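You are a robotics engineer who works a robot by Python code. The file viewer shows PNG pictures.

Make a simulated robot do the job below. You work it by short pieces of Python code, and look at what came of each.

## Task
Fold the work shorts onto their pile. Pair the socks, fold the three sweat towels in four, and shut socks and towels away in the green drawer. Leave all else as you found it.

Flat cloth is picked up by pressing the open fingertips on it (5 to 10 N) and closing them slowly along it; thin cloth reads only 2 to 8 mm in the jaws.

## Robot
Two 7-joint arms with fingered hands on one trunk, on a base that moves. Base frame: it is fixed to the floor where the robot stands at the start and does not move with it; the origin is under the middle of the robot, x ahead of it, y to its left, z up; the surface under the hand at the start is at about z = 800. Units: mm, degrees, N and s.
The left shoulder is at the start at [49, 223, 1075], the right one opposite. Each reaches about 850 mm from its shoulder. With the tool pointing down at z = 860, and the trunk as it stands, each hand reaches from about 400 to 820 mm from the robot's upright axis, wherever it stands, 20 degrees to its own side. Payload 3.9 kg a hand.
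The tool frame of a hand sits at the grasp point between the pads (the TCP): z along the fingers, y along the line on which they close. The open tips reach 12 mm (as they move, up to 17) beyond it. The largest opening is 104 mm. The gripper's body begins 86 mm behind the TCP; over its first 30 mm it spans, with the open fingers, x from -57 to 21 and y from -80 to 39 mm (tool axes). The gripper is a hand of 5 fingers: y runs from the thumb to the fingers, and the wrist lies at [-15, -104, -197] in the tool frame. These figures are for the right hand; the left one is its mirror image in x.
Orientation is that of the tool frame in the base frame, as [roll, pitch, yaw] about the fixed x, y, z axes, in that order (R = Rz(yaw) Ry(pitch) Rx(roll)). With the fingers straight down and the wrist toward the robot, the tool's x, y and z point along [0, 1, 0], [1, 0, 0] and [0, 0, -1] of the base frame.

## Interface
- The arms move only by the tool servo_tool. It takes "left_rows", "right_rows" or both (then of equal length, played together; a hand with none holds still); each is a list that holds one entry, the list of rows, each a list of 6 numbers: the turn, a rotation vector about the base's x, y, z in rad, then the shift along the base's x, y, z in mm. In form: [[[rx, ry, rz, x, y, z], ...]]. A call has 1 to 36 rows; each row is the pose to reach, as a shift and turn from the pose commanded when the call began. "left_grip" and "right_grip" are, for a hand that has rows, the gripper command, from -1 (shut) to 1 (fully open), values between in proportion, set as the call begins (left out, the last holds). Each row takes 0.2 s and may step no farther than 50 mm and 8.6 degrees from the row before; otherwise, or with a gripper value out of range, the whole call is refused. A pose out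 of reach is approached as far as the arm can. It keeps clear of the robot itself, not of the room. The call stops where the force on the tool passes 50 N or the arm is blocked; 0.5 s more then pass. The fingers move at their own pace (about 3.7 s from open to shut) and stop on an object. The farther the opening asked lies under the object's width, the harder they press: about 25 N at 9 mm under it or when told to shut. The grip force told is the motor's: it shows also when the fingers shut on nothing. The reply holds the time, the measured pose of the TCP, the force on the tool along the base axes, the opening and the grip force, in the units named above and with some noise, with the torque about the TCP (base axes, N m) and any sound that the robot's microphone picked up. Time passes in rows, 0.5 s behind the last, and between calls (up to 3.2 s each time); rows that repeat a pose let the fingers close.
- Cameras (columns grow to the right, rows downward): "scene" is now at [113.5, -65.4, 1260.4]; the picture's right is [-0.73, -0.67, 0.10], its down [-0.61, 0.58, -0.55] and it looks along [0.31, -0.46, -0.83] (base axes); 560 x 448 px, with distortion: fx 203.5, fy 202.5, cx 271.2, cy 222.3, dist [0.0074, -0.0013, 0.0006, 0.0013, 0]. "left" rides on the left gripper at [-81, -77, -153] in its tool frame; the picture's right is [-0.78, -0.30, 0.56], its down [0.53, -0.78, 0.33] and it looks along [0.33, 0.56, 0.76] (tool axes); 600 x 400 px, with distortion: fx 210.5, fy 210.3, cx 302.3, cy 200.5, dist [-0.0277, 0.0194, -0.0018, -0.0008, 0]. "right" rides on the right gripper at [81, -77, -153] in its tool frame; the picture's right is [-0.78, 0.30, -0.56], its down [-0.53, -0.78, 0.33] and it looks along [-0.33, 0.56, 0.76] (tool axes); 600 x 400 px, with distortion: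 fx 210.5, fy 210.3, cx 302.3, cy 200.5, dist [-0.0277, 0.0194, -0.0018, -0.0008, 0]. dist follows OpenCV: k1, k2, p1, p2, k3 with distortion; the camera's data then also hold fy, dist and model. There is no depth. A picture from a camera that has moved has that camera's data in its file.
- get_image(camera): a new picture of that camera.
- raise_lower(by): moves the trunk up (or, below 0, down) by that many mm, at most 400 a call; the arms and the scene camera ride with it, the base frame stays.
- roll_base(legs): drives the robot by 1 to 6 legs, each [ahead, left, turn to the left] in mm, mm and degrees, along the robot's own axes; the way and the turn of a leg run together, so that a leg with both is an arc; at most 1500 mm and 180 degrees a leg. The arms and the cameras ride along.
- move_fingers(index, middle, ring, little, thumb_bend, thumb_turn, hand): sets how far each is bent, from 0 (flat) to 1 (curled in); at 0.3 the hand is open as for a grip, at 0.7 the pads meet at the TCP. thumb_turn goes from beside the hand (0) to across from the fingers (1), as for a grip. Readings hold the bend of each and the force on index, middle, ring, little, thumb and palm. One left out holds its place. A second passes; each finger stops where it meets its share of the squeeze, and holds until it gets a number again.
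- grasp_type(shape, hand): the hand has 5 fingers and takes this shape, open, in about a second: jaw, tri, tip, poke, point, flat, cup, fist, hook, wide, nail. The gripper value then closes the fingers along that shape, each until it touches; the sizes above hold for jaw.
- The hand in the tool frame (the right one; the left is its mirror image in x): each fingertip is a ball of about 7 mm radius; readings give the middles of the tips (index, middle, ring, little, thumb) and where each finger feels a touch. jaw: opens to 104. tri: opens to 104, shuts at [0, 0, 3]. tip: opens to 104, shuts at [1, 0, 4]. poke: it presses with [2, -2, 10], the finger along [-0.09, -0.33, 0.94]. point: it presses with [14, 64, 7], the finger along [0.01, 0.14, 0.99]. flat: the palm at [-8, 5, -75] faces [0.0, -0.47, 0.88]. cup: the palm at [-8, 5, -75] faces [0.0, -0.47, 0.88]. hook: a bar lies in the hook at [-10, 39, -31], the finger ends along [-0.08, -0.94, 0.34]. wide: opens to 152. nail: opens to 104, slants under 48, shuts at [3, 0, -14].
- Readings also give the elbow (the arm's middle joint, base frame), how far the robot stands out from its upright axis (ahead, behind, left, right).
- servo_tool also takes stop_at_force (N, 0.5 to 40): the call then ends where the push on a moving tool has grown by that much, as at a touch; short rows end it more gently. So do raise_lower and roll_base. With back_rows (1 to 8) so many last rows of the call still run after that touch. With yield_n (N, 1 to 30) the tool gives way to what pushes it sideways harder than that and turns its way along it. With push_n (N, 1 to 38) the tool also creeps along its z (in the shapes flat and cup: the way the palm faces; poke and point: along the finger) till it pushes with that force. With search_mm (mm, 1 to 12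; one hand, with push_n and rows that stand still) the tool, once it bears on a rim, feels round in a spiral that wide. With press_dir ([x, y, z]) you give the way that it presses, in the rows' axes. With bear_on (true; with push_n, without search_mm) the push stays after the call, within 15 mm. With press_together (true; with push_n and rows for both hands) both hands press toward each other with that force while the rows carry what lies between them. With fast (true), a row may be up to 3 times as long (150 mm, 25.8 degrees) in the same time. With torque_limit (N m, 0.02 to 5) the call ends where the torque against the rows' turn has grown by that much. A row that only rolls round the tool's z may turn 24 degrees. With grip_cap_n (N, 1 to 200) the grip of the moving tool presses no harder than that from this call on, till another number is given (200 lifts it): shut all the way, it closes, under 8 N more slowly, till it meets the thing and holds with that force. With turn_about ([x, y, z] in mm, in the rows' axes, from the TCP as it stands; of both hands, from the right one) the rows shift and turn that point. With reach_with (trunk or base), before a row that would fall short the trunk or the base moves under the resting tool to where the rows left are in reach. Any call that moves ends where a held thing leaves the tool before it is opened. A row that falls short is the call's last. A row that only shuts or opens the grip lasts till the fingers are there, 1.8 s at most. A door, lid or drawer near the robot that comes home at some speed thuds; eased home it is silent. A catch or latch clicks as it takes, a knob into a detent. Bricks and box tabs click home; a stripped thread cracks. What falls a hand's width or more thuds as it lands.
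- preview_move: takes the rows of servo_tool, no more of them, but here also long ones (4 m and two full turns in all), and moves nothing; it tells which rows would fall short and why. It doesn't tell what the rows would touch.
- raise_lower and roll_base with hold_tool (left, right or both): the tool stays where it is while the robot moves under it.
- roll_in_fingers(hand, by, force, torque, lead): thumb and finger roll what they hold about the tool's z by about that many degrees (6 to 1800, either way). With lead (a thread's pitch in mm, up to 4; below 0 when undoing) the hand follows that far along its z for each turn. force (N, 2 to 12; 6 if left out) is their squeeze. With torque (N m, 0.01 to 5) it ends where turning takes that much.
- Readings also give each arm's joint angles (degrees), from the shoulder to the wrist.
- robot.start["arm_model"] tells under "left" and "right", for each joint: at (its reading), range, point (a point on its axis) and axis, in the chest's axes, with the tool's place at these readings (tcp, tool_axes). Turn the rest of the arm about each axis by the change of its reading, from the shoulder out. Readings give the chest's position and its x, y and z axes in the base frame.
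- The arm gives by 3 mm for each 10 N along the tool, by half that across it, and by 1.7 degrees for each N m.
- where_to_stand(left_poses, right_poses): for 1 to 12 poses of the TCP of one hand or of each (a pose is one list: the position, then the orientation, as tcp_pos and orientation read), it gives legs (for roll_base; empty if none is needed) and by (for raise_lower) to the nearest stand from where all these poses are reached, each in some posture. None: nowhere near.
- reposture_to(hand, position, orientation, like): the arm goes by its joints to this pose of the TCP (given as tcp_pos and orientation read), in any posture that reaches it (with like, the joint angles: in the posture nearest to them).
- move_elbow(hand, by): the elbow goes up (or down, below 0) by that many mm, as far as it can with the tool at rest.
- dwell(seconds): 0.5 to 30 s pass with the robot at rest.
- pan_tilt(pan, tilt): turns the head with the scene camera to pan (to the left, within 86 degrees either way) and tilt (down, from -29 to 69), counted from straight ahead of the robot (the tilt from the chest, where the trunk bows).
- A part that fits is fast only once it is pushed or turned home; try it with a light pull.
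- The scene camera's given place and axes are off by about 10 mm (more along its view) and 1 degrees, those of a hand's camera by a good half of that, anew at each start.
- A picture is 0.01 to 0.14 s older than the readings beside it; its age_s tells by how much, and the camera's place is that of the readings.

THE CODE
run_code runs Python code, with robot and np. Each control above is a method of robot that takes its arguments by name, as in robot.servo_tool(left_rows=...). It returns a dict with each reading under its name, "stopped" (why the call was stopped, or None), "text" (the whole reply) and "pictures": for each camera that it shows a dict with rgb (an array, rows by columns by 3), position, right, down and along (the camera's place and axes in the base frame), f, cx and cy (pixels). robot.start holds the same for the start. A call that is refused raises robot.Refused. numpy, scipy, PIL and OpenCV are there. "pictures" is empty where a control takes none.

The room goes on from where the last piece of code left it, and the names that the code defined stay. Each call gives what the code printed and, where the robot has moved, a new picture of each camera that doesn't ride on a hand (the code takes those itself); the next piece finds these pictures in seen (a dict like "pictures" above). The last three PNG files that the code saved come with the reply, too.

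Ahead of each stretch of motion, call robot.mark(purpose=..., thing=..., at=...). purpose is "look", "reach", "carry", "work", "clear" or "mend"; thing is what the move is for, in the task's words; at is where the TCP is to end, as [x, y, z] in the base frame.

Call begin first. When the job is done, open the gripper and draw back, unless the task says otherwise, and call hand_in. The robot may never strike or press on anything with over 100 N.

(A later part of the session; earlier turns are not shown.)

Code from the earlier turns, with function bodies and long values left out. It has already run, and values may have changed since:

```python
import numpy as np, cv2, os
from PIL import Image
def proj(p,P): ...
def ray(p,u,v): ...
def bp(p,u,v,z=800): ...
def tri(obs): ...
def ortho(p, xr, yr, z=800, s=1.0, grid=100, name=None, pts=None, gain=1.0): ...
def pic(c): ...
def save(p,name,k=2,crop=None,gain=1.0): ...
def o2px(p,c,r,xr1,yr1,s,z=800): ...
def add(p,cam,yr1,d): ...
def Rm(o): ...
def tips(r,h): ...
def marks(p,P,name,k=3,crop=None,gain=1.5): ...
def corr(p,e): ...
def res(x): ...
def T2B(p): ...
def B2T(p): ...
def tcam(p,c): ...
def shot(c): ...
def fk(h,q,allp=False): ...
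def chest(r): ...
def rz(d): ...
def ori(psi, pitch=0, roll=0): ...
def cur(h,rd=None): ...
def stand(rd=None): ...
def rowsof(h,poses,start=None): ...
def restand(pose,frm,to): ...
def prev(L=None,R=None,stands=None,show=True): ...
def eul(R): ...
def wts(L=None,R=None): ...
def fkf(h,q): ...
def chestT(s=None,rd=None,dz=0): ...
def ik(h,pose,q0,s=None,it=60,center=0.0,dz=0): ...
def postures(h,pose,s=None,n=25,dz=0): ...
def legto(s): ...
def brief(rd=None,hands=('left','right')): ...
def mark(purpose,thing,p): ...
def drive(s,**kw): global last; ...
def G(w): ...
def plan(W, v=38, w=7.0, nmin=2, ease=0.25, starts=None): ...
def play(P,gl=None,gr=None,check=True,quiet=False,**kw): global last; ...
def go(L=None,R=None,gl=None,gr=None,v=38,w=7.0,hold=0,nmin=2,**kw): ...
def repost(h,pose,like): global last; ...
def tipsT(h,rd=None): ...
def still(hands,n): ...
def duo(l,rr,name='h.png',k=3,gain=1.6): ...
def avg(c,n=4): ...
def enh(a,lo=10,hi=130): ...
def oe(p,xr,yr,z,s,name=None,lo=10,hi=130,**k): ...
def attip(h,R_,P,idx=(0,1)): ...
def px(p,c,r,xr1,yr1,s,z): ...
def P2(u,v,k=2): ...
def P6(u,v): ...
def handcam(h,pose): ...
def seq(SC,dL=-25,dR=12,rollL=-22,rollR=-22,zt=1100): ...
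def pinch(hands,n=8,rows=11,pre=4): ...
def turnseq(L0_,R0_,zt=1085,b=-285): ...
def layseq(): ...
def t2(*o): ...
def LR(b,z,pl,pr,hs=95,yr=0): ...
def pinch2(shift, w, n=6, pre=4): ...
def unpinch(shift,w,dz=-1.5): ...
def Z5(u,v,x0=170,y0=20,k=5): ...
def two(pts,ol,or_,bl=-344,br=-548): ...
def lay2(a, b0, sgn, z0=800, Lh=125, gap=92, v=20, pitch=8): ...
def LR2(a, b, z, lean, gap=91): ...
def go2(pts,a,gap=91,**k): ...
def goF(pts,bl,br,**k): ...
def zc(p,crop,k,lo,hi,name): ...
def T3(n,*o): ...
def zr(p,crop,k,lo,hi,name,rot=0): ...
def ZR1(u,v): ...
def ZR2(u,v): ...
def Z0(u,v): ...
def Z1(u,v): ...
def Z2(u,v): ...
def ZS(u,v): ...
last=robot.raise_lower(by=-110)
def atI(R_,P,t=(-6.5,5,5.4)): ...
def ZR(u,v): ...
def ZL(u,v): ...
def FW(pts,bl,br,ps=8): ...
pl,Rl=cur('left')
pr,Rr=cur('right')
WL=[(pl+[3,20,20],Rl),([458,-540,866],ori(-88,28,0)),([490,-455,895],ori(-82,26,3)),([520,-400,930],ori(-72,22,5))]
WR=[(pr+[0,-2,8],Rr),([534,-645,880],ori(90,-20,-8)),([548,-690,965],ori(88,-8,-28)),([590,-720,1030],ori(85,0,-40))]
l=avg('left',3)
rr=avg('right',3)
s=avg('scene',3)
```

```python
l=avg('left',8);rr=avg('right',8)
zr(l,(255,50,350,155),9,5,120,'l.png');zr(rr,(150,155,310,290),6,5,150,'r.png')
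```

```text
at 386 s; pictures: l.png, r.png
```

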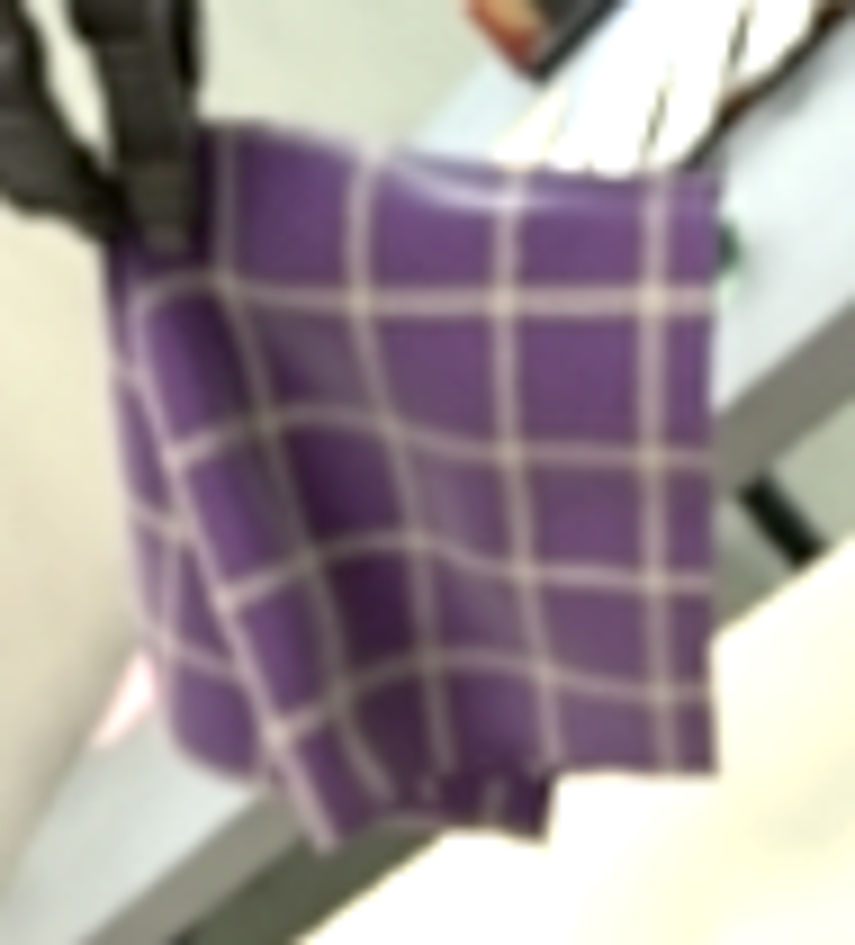

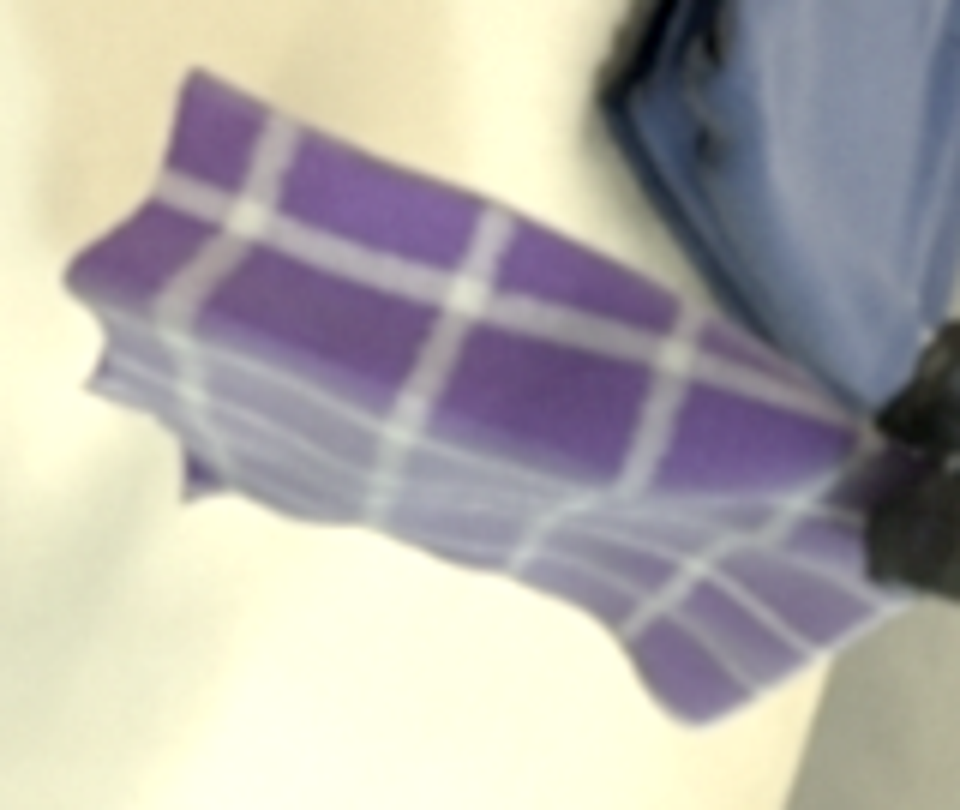

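```python
mark('mend','purple sweat towel (nest the inner layer)',[650,-720,1030])
go(R=[([655,-720,1035],ori(85,0,-72))],v=14,w=5)
l=avg('left',4);rr=avg('right',4)
save(l,'l0.png',2,gain=1.7);zr(l,(230,60,340,175),8,5,120,'l.png');save(rr,'r.png',2,gain=1.7)
```

```text
t 387.7 stopped None stand [ 165.8 -642.     0.2] chestz 1081.7 {}
  right [ 654.8 -720.1 1034.7] z [ 0.95 -0.08 -0.31] psi 85 F [-1.2 -0.   0.2] gap 0.0 grip 24.6 ff [0.1, 0.0, 0.0, 0.1, 0.0, 0.0] q [85, 49, -67, 139, 30, -62, -15]
  extra {"right joints allow a turn about the tool's z of": [150.0, -230.0], 'stops so far': 3}
at 388 s; pictures: scene, l0.png, l.png, r.png
```

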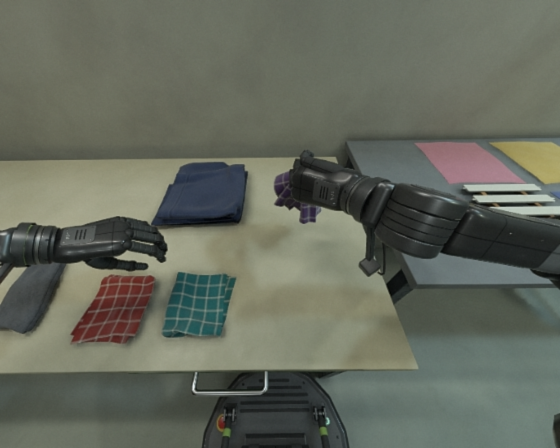

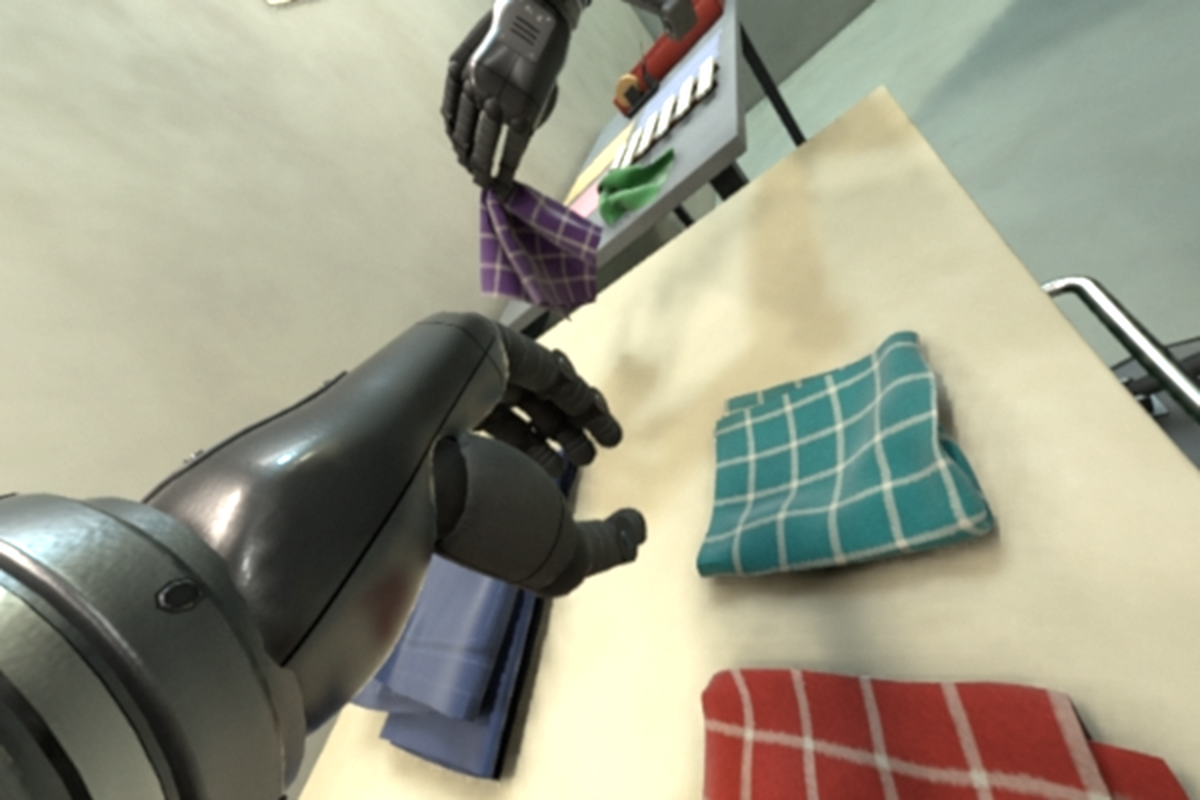

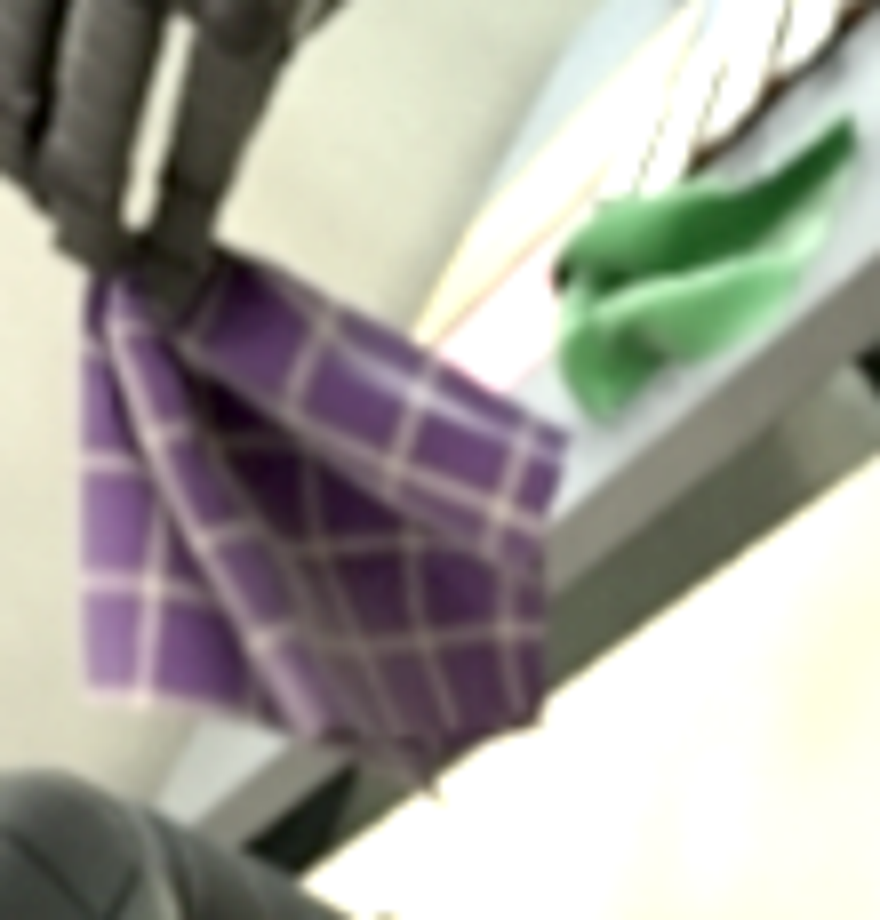

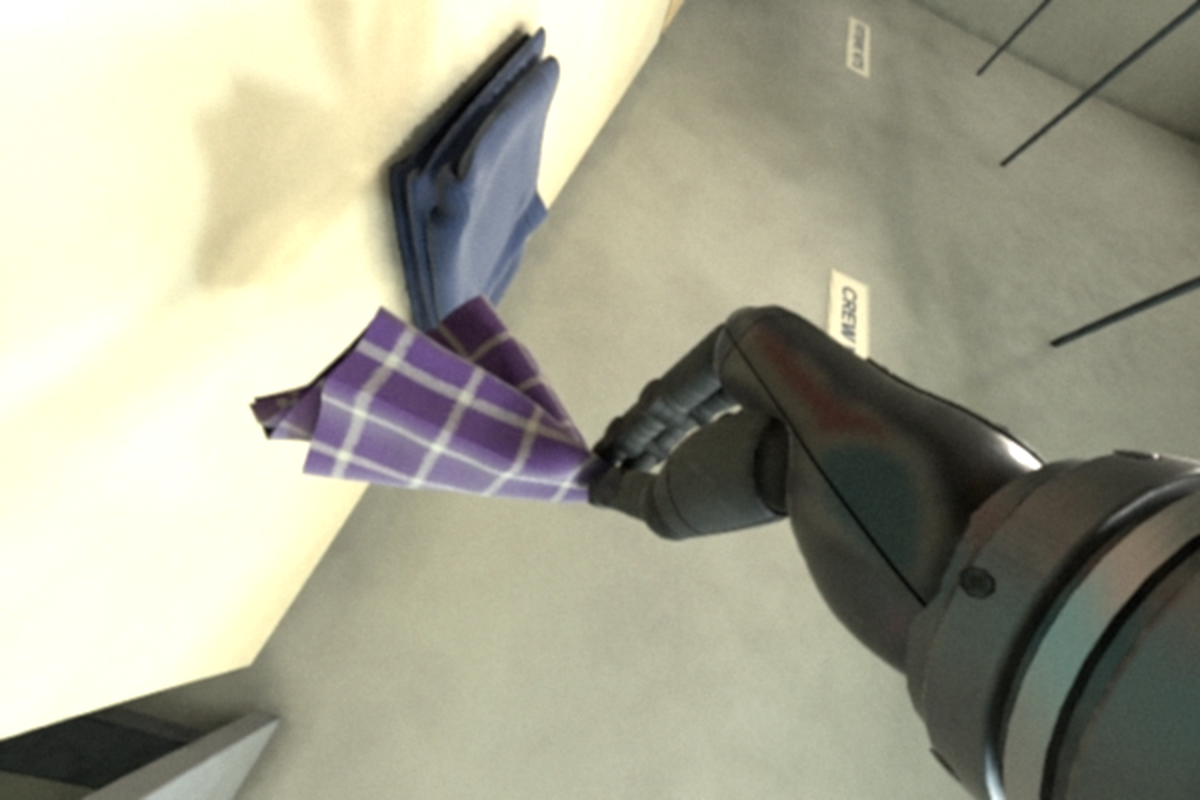

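```python
l=avg('left',8);rr=avg('right',8);s=avg('scene',8)
zr(rr,(115,135,305,260),6,5,160,'r.png');zr(s,(265,160,335,230),13,5,130,'s.png')
def ZL(u,v): return (l,230+u/8-.5,60+v/8-.5)
def ZR(u,v): return (rr,u/2-.5,v/2-.5)
T3('left side of panel',ZL(545,545),ZR(382,310))
T3('x left',ZL(505,515),ZR(398,350))
T3('x left2',ZL(400,470),ZR(470,392))
T3('B',ZL(543,718),ZR(252,405))
T3('tip',ZL(437,797),ZR(268,437))
T3('left fold1 corner',ZL(315,735),ZR(483,297))
```

```text
left side of panel [ 630. -705.  921.] [1.5 1.5]
x left [ 638. -714.  932.] [1.7 1.7]
x left2 [ 650. -713.  961.] [3. 3.]
B [ 698. -744.  867.] [0.6 0.6]
tip [ 750. -748.  860.] [5.5 5.5]
left fold1 corner [ 680. -645.  937.] [0.7 0.7]
at 390 s; pictures: r.png, s.png
```

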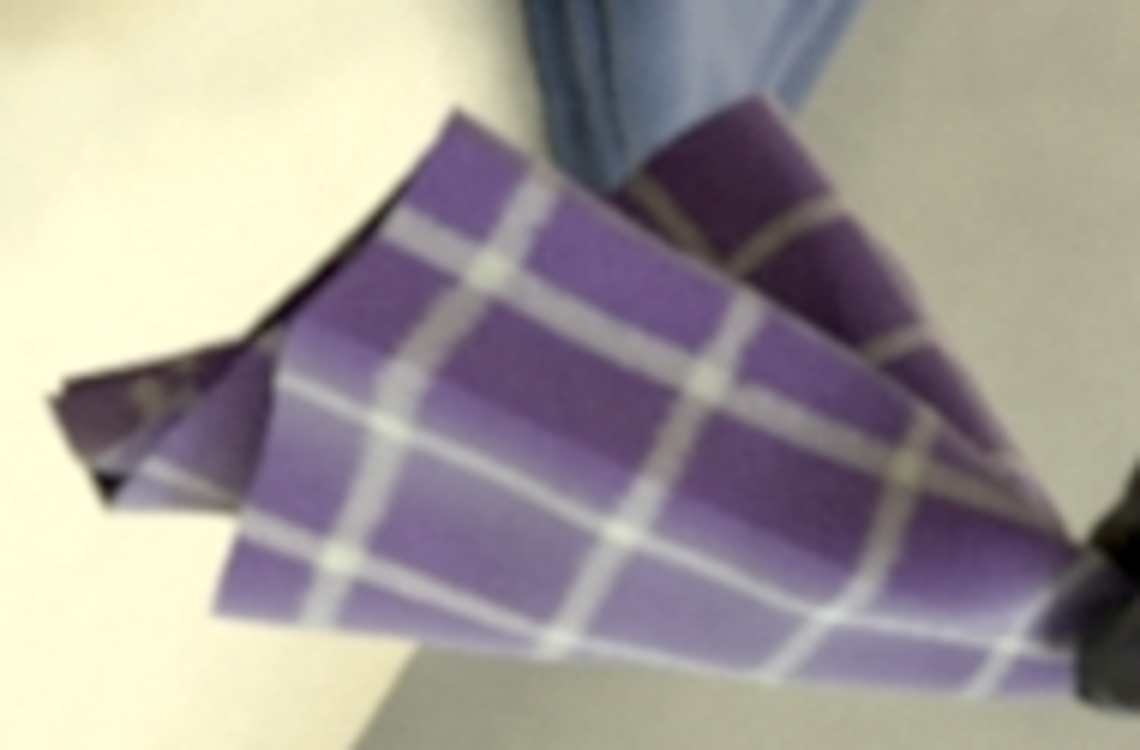

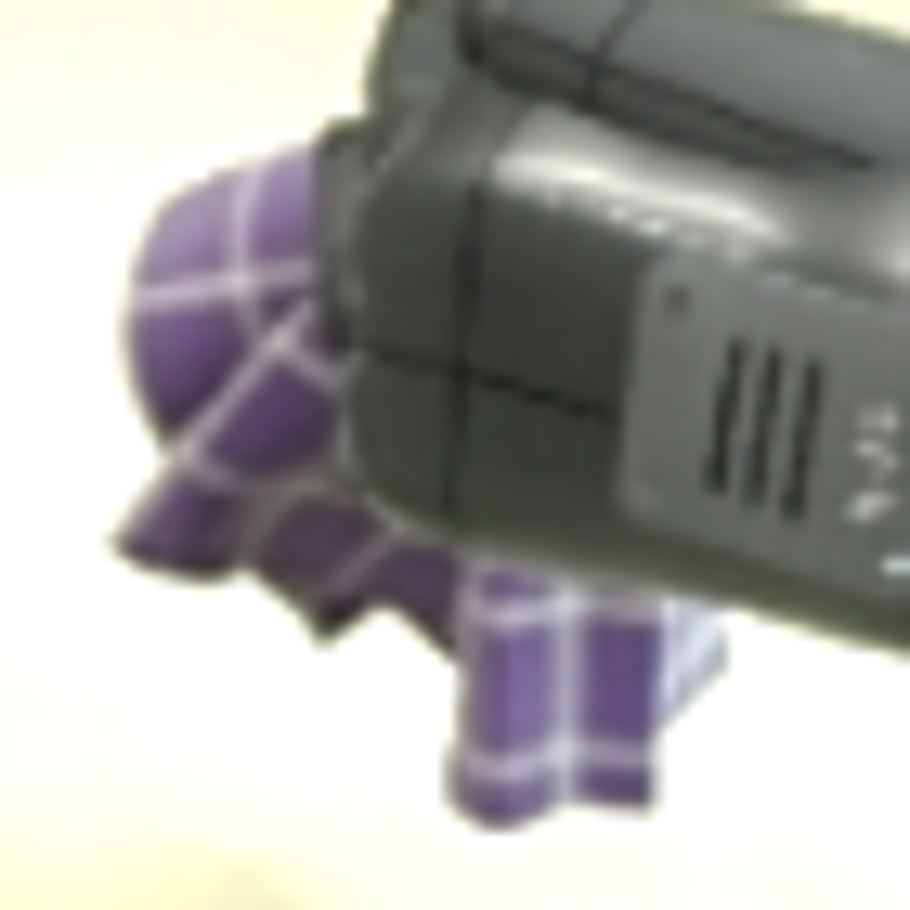

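```python
mark('mend','purple sweat towel (nest the inner layer)',[625,-720,1030])
go(R=[([625,-720,1030],ori(85,0,-42))],v=14,w=4)
l=avg('left',4);rr=avg('right',4);s=avg('scene',4)
zr(l,(240,55,350,170),8,5,120,'l.png');zr(rr,(130,135,320,290),5,5,160,'r.png');zr(s,(265,175,345,255),11,5,130,'s.png')
```

```text
t 391.6 stopped None stand [ 165.8 -642.     0.2] chestz 1082.0 {}
  right [ 624.8 -719.9 1030.5] z [ 0.66 -0.06 -0.75] psi 85 F [-0.5 -0.1  0.4] gap 0.0 grip 25.7 ff [0.0, 0.0, 0.1, 0.1, 0.0, 0.0] q [96, 47, -63, 129, 71, -69, -15]
  extra {"right joints allow a turn about the tool's z of": [80.0, -200.0], 'stops so far': 3}
at 392 s; pictures: scene, l.png, r.png, s.png
```

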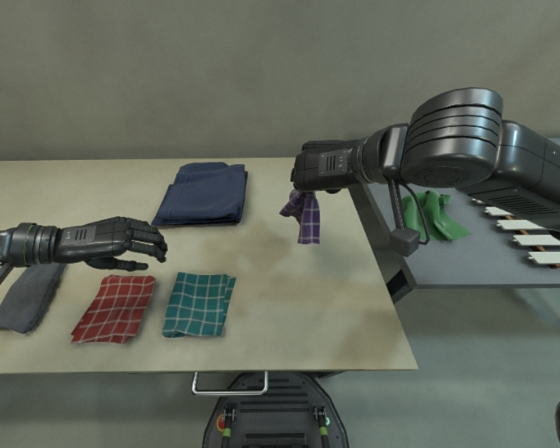

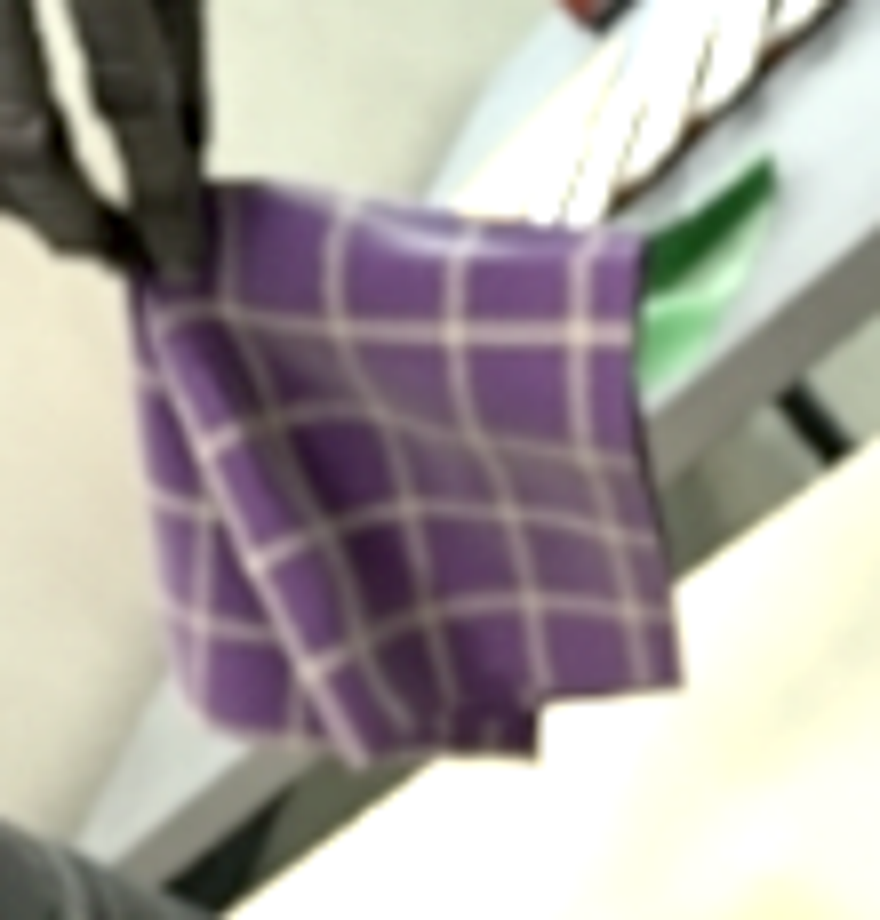

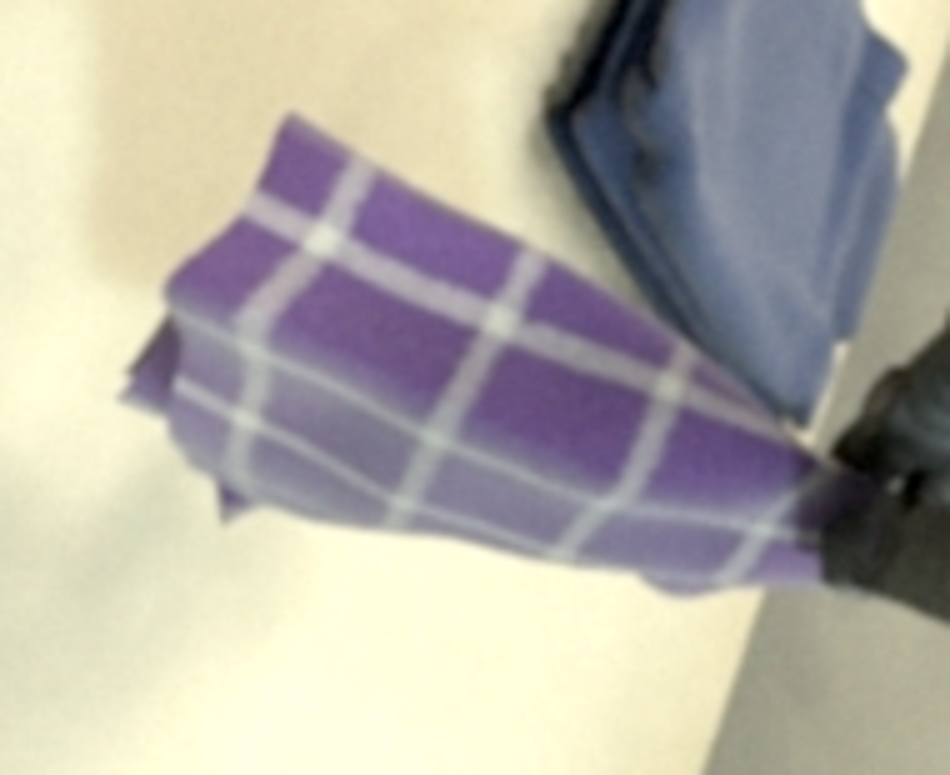

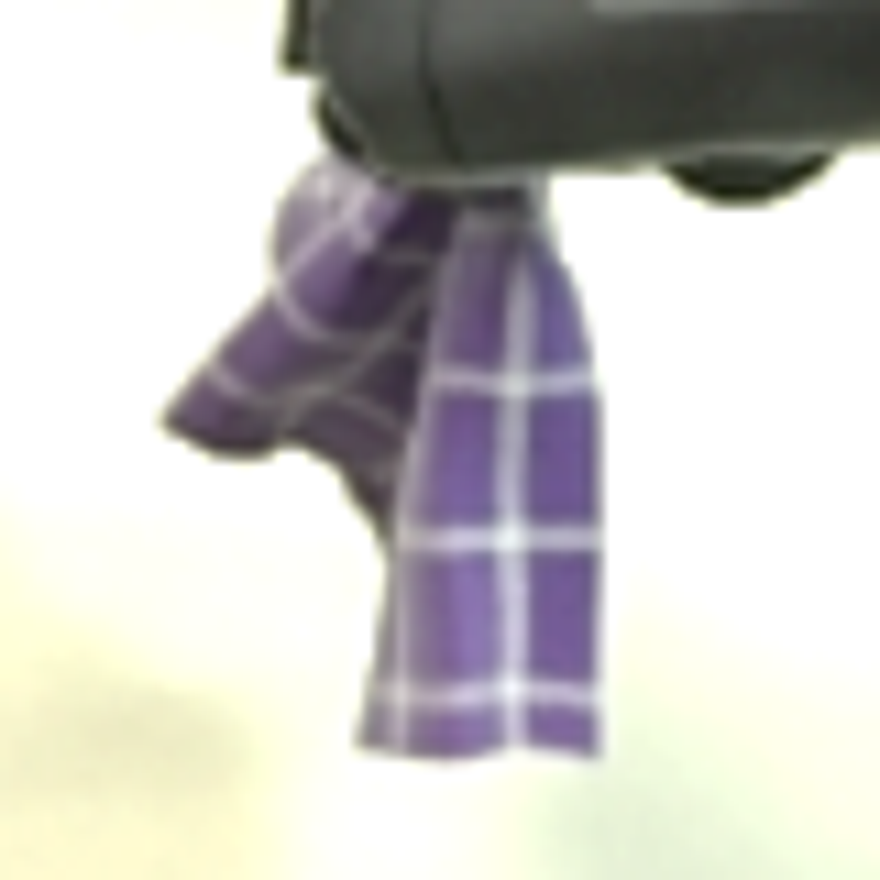

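```python
def fake(p,h,pose):
    P0,R0=cur(h);P1,R1=pose;M=R1@R0.T;q=dict(p)
    q['position']=np.asarray(P1)+M@(p['position']-P0)
    for k in('right','down','along'): q[k]=M@p[k]
    return q
f=fake(l,'left',([441.5,-623.8,827.9],ori(-90,28)))
print('pallet',[bp(f,u/2,v/2,0).round() for u,v in((945,203),(812,185),(1020,155))],'floor seen',[bp(f,u/2,v/2,0).round() for u,v in((1195,200),(1195,420))])
f=fake(l,'left',([555,-626,957.6],ori(-10,-30,-3)))
print('floor seen',[bp(f,u/2,v/2,0).round() for u,v in((1195,460),(1195,740),(1050,780),(950,660),(600,798))])
print(last.get('stands out'))
ims=[robot.start['pictures'][c]['rgb'] for c in('left','right')]
Image.fromarray(np.vstack(ims)).save('st.png')
s=avg('scene',6);save(s,'s.png',6,crop=(160,350,340,448),gain=1.6)
```

```text
pallet [array([ -452., -2144.,     0.]), array([ -405., -3193.,     0.]), array([ -678., -2133.,    -0.])] floor seen [array([ -551., -1533.,     0.]), array([ -128., -1070.,    -0.])]
floor seen [array([ -153., -1188.,     0.]), array([-581., -827.,    0.]), array([-575., -568.,    0.]), array([-285., -588.,    0.]), array([-177.,  493.,    0.])]
[490.0, 420.0, 620.0, 520.0]
at 392 s; pictures: st.png, s.png
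```

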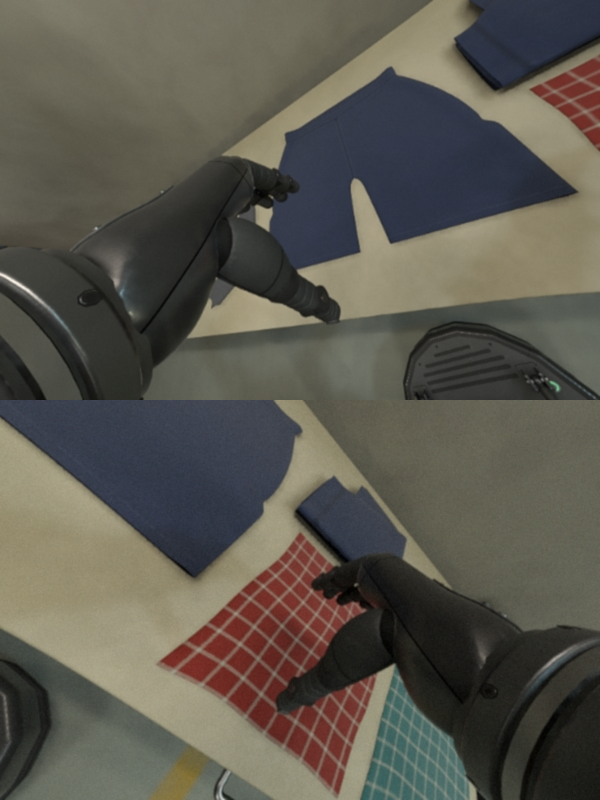

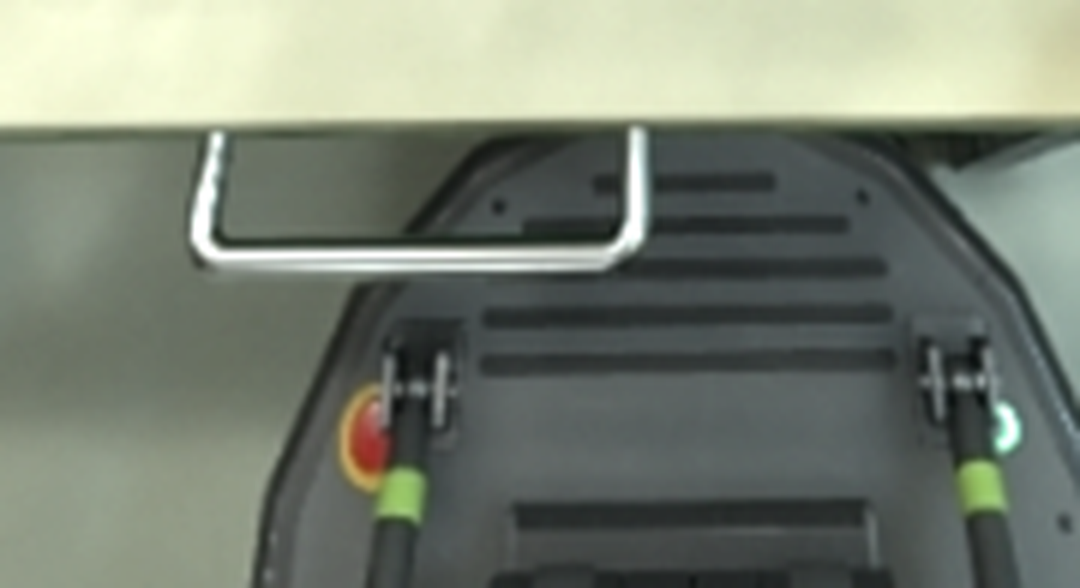

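```python
def hookpose(bar,p=70,psi=0):
    R_=ori(psi,p,0);return (np.asarray(bar,float)-R_@[10,39,-31],R_)
S1=[-200,-760,0]
for p in (70,60):
  W=[([200,-520,830],ori(-35,40,0)),hookpose([270,-525,755],p),hookpose([327,-525,740],p),hookpose([327,-525,700],p),hookpose([180,-525,700],p),hookpose([30,-525,700],p)]
  o=prev(L=W,stands=[S1]*len(W),show=False);print(p,o['text'].split('left fingertips')[0])
  q=np.array(last['left_joint angles'],float)
  for w in W:
    q,e,m,el=ik('left',w,q,s=S1,center=0.1);print(q.round(),round(e),round(m),el.round())
W=[LR2(170,b,z,ln,90) for b,z,ln in ((-790,900,0),(-790,800,-26),(-720,750,-28),(-640,690,-28))]
o=prev(L=[w[0] for w in W],R=[w[1] for w in W],stands=[S1]*4,show=False);print(o['text'].split('left fingertips')[0])
```

```text
70 every row is in reach

[  78.   92. -111.  133.  102.   20.  -36.] 0 11 [-147. -206. 1068.]
[ 27.  47. -78.  95.  94.  76. -49.] 0 39 [ -65. -310.  853.]
[ 24.  39. -63.  84.  87.  64. -44.] 0 51 [ -65. -344.  824.]
[ 21.  32. -57.  73.  77.  62. -37.] 0 53 [ -76. -374.  800.]
[ -2.  38. -51.  91.  68.  70. -41.] 0 45 [-184. -344.  811.]
[-24.  39. -48.  95.  55.  82. -40.] 0 33 [-277. -340.  844.]
60 every row is in reach

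[  78.   92. -111.  133.  102.   20.  -36.] 0 11 [-147. -206. 1068.]
[ 30.  51. -80. 105. 105.  72. -57.] 0 39 [ -64. -291.  874.]
[ 25.  44. -65.  94. 101.  59. -55.] 0 50 [ -68. -321.  841.]
[ 19.  38. -57.  85.  91.  55. -49.] 0 59 [ -85. -348.  814.]
[ -3.  44. -53. 101.  81.  65. -51.] 0 43 [-185. -319.  831.]
[-24.  46. -54. 104.  67.  78. -48.] 0 37 [-264. -311.  864.]
every row is in reach
at 392 s; pictures: scene
```

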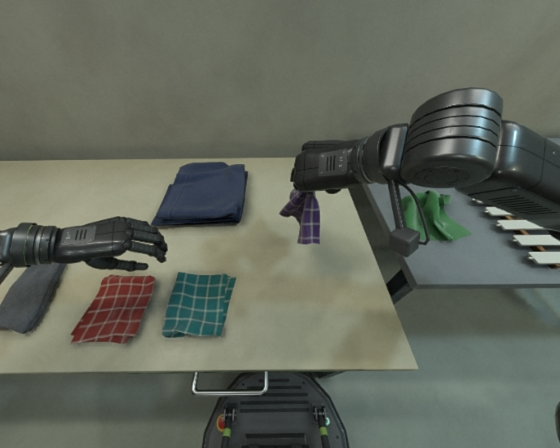

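```python
mark('reach','green drawer',[270,-525,720])
drive([-200,-750,0])
last=robot.grasp_type(shape='hook',hand='left')
print(last['left_fingertips'])
go(L=[([205,-520,830],ori(-35,42,2)),hookpose([255,-530,765],68)],v=32)
print(tipsT('left').round())
l=avg('left',4);s=avg('scene',6)
save(l,'l.png',2,gain=1.7);save(s,'s.png',3,crop=(80,130,400,330),gain=1.5)
```

```text
t 395.1 stopped None stand [-192.3 -743.8   -0.4] chestz 1082.1 {}
  left [ 164.7 -505.4  929.8] z [ 0.19 -0.33 -0.92] psi -73 F [ 1.1  0.  -0.3] gap 29.5 grip 0.1 ff [0.0, 0.1, 0.0, 0.1, 0.0, 0.0] q [71, 96, -65, 129, 137, -42, -63]
  right [ 266.2 -826.1 1031. ] z [ 0.67 -0.06 -0.74] psi 85 F [-0.7  0.1  0.2] gap 0.0 grip 25.3 ff [0.0, 0.0, 0.0, 0.0, 0.0, 0.1] q [96, 47, -63, 129, 71, -69, -15]
  extra {'stops so far': 3}
[[-7.8, 35.7, -14.8], [10.0, 40.7, -6.9], [28.6, 33.9, -14.0], [46.8, 24.9, -28.4], [-48.8, 49.5, -41.7]]
t 402.0 stopped None stand [-192.4 -743.9   -0.4] chestz 1082.0 {}
  left [ 269.4 -539.6  717. ] z [ 0.93 -0.   -0.38] psi 0 F [ 4.   1.  -0.1] gap 39.8 grip 0.0 ff [0.0, 0.1, 0.0, 0.0, 0.1, 0.0] q [53, 46, -115, 102, 110, 97, -51]
  extra {"left joints allow a turn about the tool's z of": [120.0, -170.0], 'stops so far': 3}
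[[ 266. -547.  754.]
 [ 273. -529.  755.]
 [ 266. -511.  753.]
 [ 250. -492.  748.]
 [ 250. -589.  778.]]
at 402 s; pictures: scene, l.png, s.png
```

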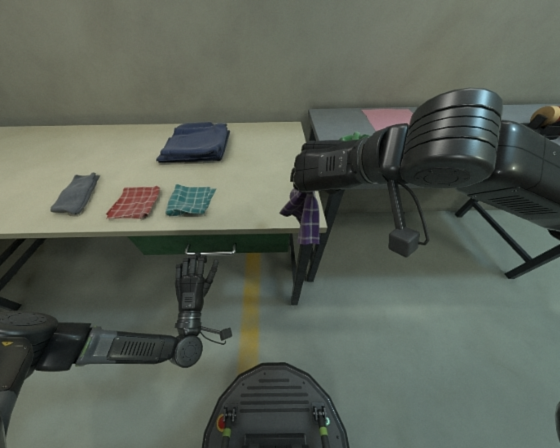

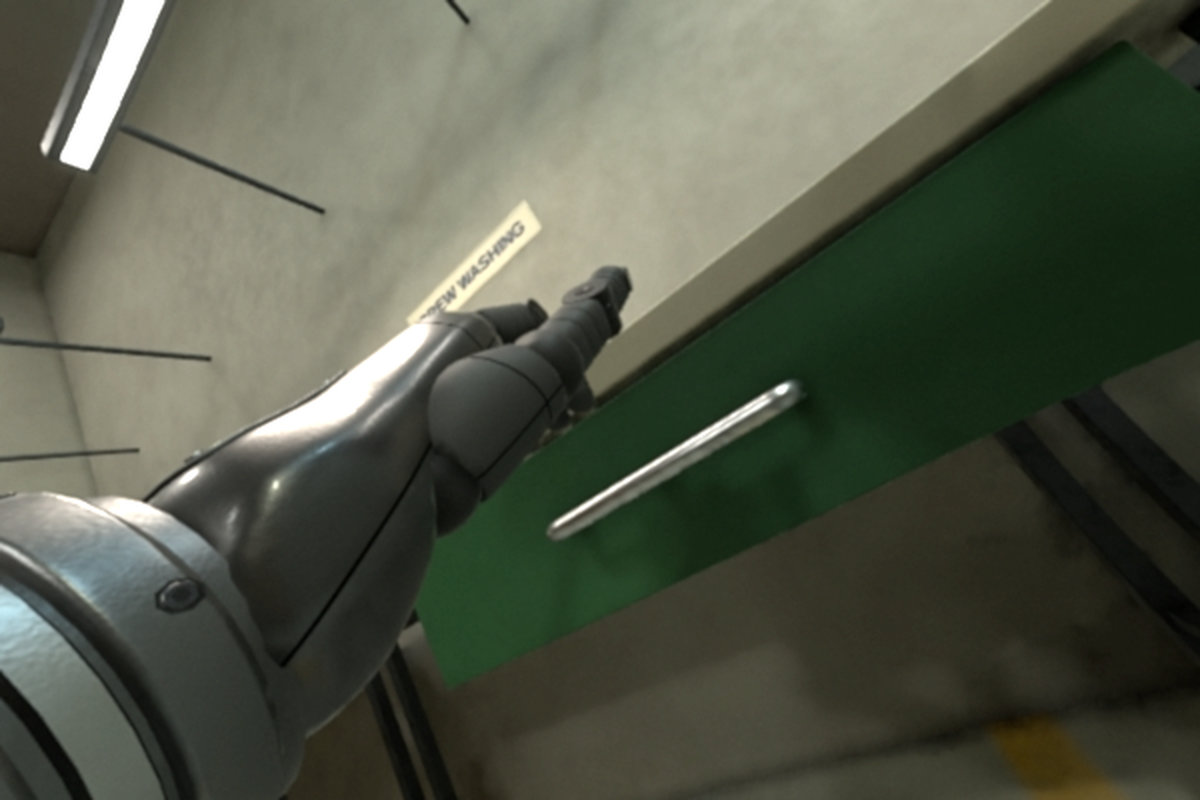

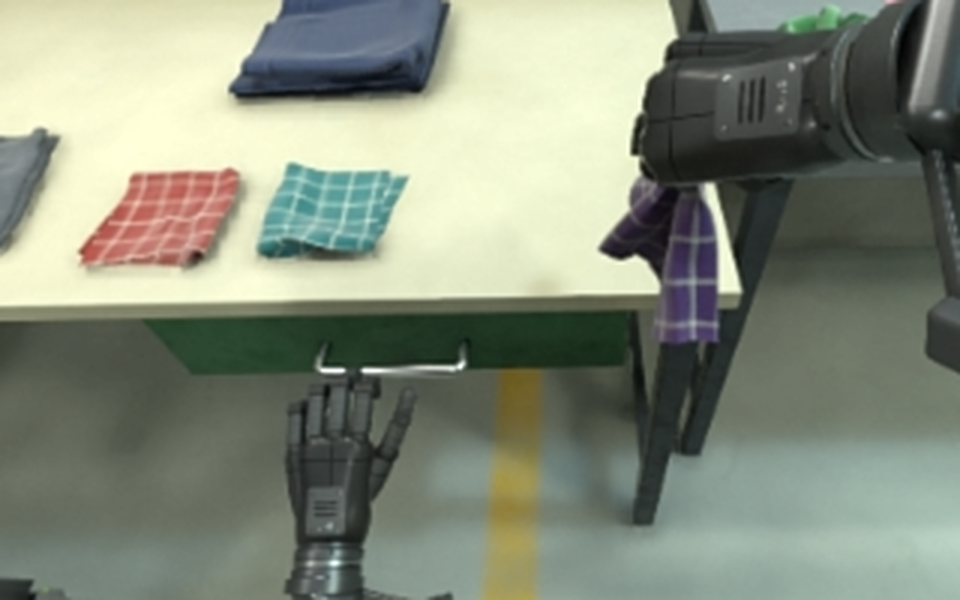

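```python
def ZL(u,v): return (l,u/2-.5,v/2-.5)
def ZS(u,v): return (s,80+u/3-.5,130+v/3-.5)
hr=T3('bar right',ZL(786,392),ZS(461,368))
hl=T3('bar left',ZL(556,532),ZS(320,369))
T3('post right',ZL(800,390),ZS(464,343))
T3('front bottom left',ZL(449,689),ZS(192,375))
T3('front top right',ZL(1125,40),ZS(628,305))
print('table edge',bp(s,80+400/3,130+299/3,800).round(),bp(s,80+738/3,130+293/3,800).round())
for (u,v) in((1000,433),(800,525),(1000,118),(800,255),(1000,85),(800,228)):
    d=ray(l,u/2,v/2);print([(l['position']+d*(a-l['position'][0])/d[0]).round().tolist() for a in (355,370)])
print(l['position'].round())
```

```text
bar right [ 319. -620.  712.] [0.8 0.8]
bar left [ 323. -465.  711.] [1.7 1.7]
post right [ 353. -623.  711.] [2.7 2.7]
front bottom left [ 361. -277.  647.] [3. 3.]
front top right [ 359. -807.  769.] [0.9 0.9]
table edge [ 347. -570.  800.] [ 346. -918.  800.]
[[355.0, -686.0, 647.0], [370.0, -690.0, 643.0]]
[[355.0, -587.0, 648.0], [370.0, -585.0, 645.0]]
[[355.0, -764.0, 771.0], [370.0, -773.0, 775.0]]
[[355.0, -666.0, 773.0], [370.0, -669.0, 777.0]]
[[355.0, -772.0, 784.0], [370.0, -782.0, 788.0]]
[[355.0, -674.0, 785.0], [370.0, -677.0, 790.0]]
[ 103. -618.  704.]
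at 402 s; pictures: none, as the robot has not moved
```

```python
mark('reach','green drawer',hookpose([320,-528,711],68)[0])
go(L=[hookpose([298,-529,748],68),hookpose([319,-528,738],68),hookpose([320,-528,713],68)],v=16)
print(tipsT('left').round())
if last['stopped'] is None and abs(last['left_contact_force'][2])<15:
    mark('work','green drawer (open)',hookpose([165,-528,713],68)[0])
    P=[hookpose([320-d,-528,713],68) for d in (0,1,3,7,13,22,34,49,66,84,102,120,135,147,155)]
    play({'left':P},gl=0.2,yield_n=10)
    print(tipsT('left').round())
l=avg('left',2);s=avg('scene',4)
save(l,'l.png',2,gain=1.7);save(s,'s.png',3,crop=(80,170,400,370),gain=1.6)
```

```text
t 403.9 stopped None stand [-192.5 -743.8   -0.4] chestz 1082.8 {}
  left [ 330.6 -537.4  679.1] z [ 0.94  0.04 -0.35] psi -3 F [-5.2  1.4 29.7] gap 39.8 grip 0.0 ff [2.5, 0.1, 3.2, 27.0, 0.0, 0.0] q [52, 38, -112, 84, 113, 92, -44]
  extra {'left_touch': [[-8.1, 30.1, -19.0], None, [27.9, 29.5, -17.0], [49.8, 28.1, -24.2], None], "left joints allow a turn about the tool's z of": [130.0, -160.0], 'stops so far': 3}
[[ 328. -547.  717.]
 [ 333. -528.  718.]
 [ 328. -511.  717.]
 [ 311. -492.  720.]
 [ 311. -589.  738.]]
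at 404 s; pictures: scene, l.png, s.png
```

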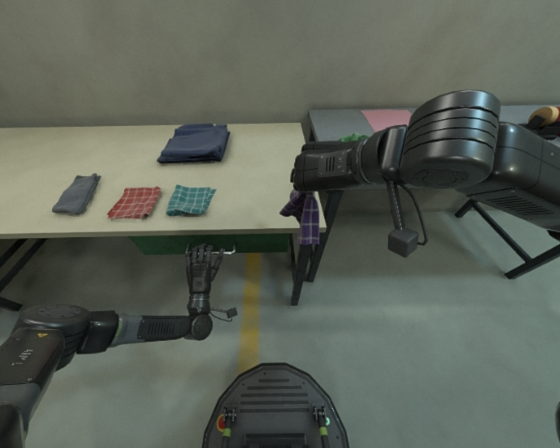

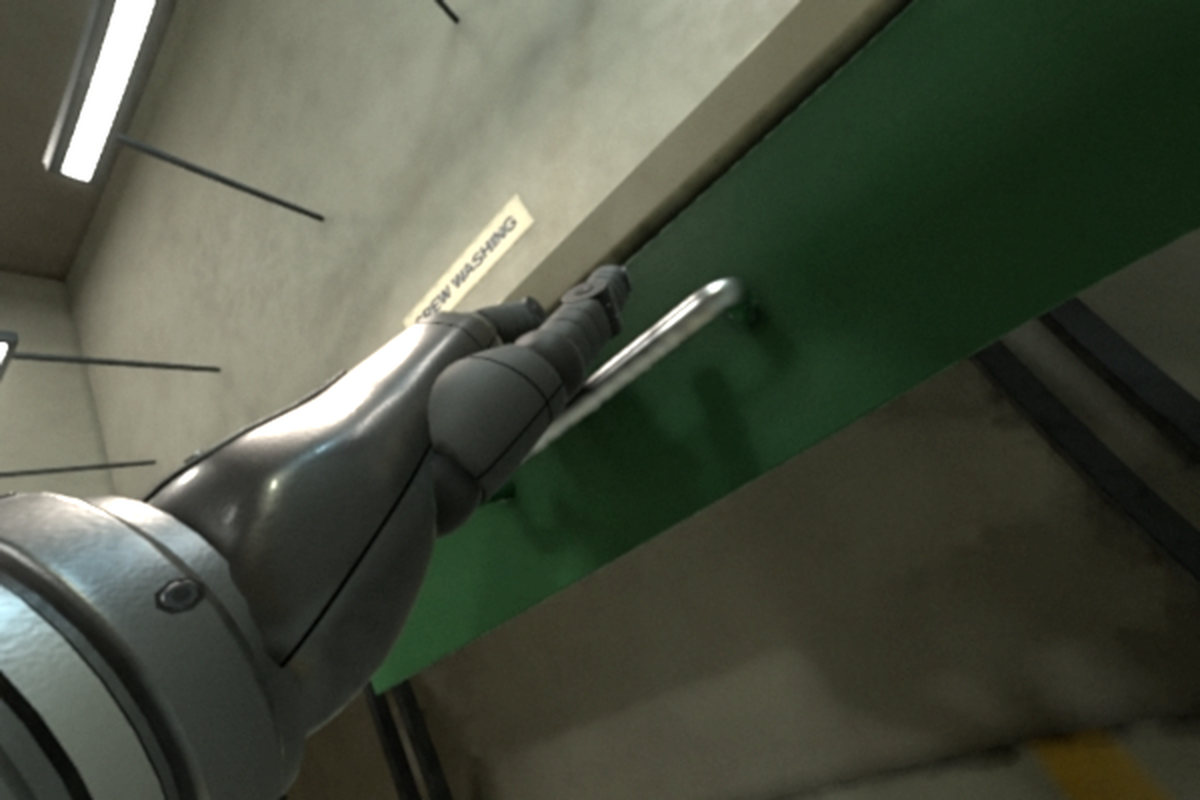

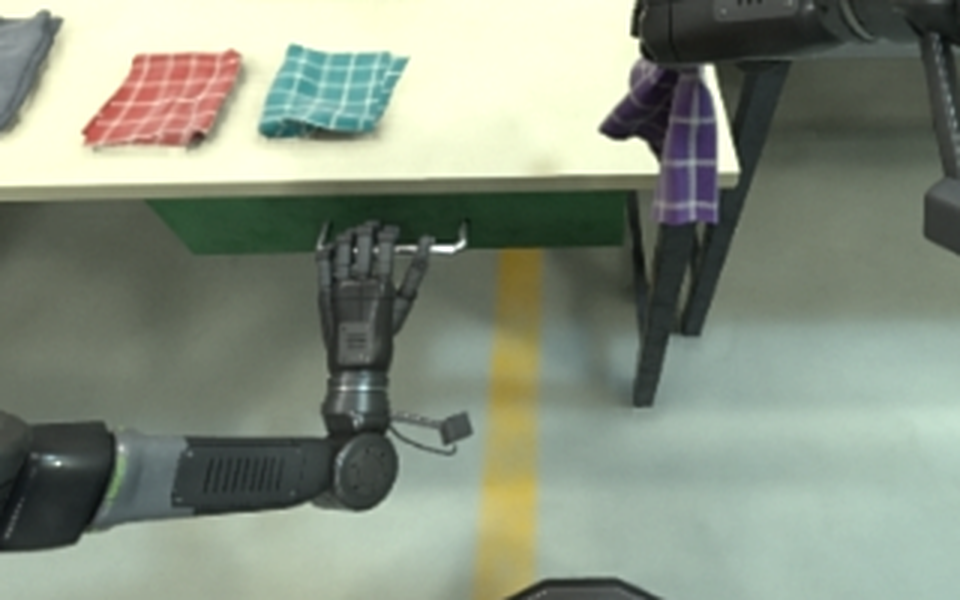

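```python
print(last['left_bend'])
mark('mend','green drawer (hook on the bar)',hookpose([321,-528,712],68)[0])
go(L=[hookpose([319,-528,735],68)],v=12)
last=robot.move_fingers(little=1.0,hand='left');print(last['left_bend'],tipsT('left').round())
t=tipsT('left')
if t[3][0]<303:
    go(L=[hookpose([321,-528,713],68)],v=8,stop_at_force=8)
    print(tipsT('left').round(),last.get('left_touch'))
```

```text
[0.57, 0.53, 0.55, 0.58, 0.75, 0.14]
t 404.9 stopped None stand [-192.3 -743.9   -0.4] chestz 1082.6 {}
  left [ 332.7 -538.4  688.1] z [ 0.93  0.   -0.38] psi -2 F [-6.4  1.3 32.3] gap 39.4 grip 0.0 ff [0.0, 0.0, 0.0, 32.9, 0.0, 0.0] q [54, 40, -112, 87, 114, 89, -44]
  extra {'left_touch': [None, None, None, [50.6, 18.0, -25.2], None], "left joints allow a turn about the tool's z of": [130.0, -160.0], 'stops so far': 3}
[0.58, 0.53, 0.56, 0.73, 0.75, 0.14] [[ 327. -547.  718.]
 [ 334. -528.  718.]
 [ 329. -511.  715.]
 [ 306. -489.  702.]
 [ 310. -587.  742.]]
at 406 s; pictures: scene
```

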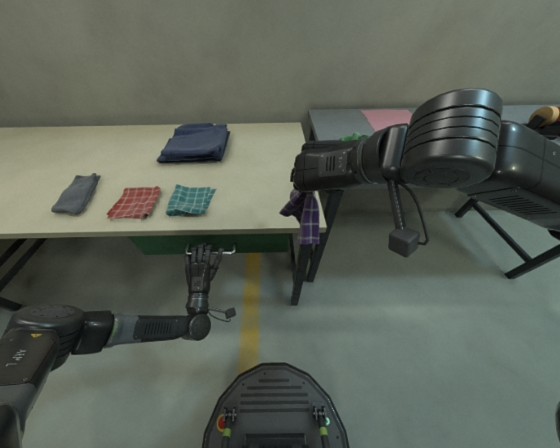

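```python
print('\n'.join(x for x in last['text'].split('\n') if x.startswith('left') or 'lean' in x or 'sound' in x))
print(cur('left')[0].round(1))
l=avg('left',3);s=avg('scene',6)
save(l,'l.png',4,crop=(200,100,420,300),gain=2.0);save(s,'s.png',10,crop=(165,225,255,305),gain=1.9)
```

```text
left_tcp_pos: [215.8, -594.2, 680.1]
left_orientation: [112.4, 0.9, 78.5]
left_contact_force: [-10.8, 1.2, 11.7]
left_mean force: [-11.21, 1.71, 19.95]
left_moment: [0.5, -0.46, 0.69]
left_finger_gap: 35.3
left_grasp_force: 10.6
left_shape: fingers
left_bend: [0.58, 0.53, 0.56, 0.73, 0.75, 0.14]
left_finger forces: [1.4, 0.1, 2.3, 17.8, 0.1, 0.0]
left_fingertips: [[-8.2, 34.1, -17.1], [10.2, 36.9, -10.8], [27.6, 32.1, -14.7], [50.0, 11.5, -30.5], [-49.0, 48.9, -41.2]]
left_touch: [[-7.9, 29.4, -18.8], -, [27.6, 28.0, -17.9], [54.7, 22.7, -27.0], -]
left_joint angles: [52.4, 39.0, -111.5, 85.9, 113.7, 90.2, -41.8]
left_elbow: [-25.0, -334.0, 883.0]
[ 329.9 -539.2  680.1]
at 407 s; pictures: l.png, s.png
```

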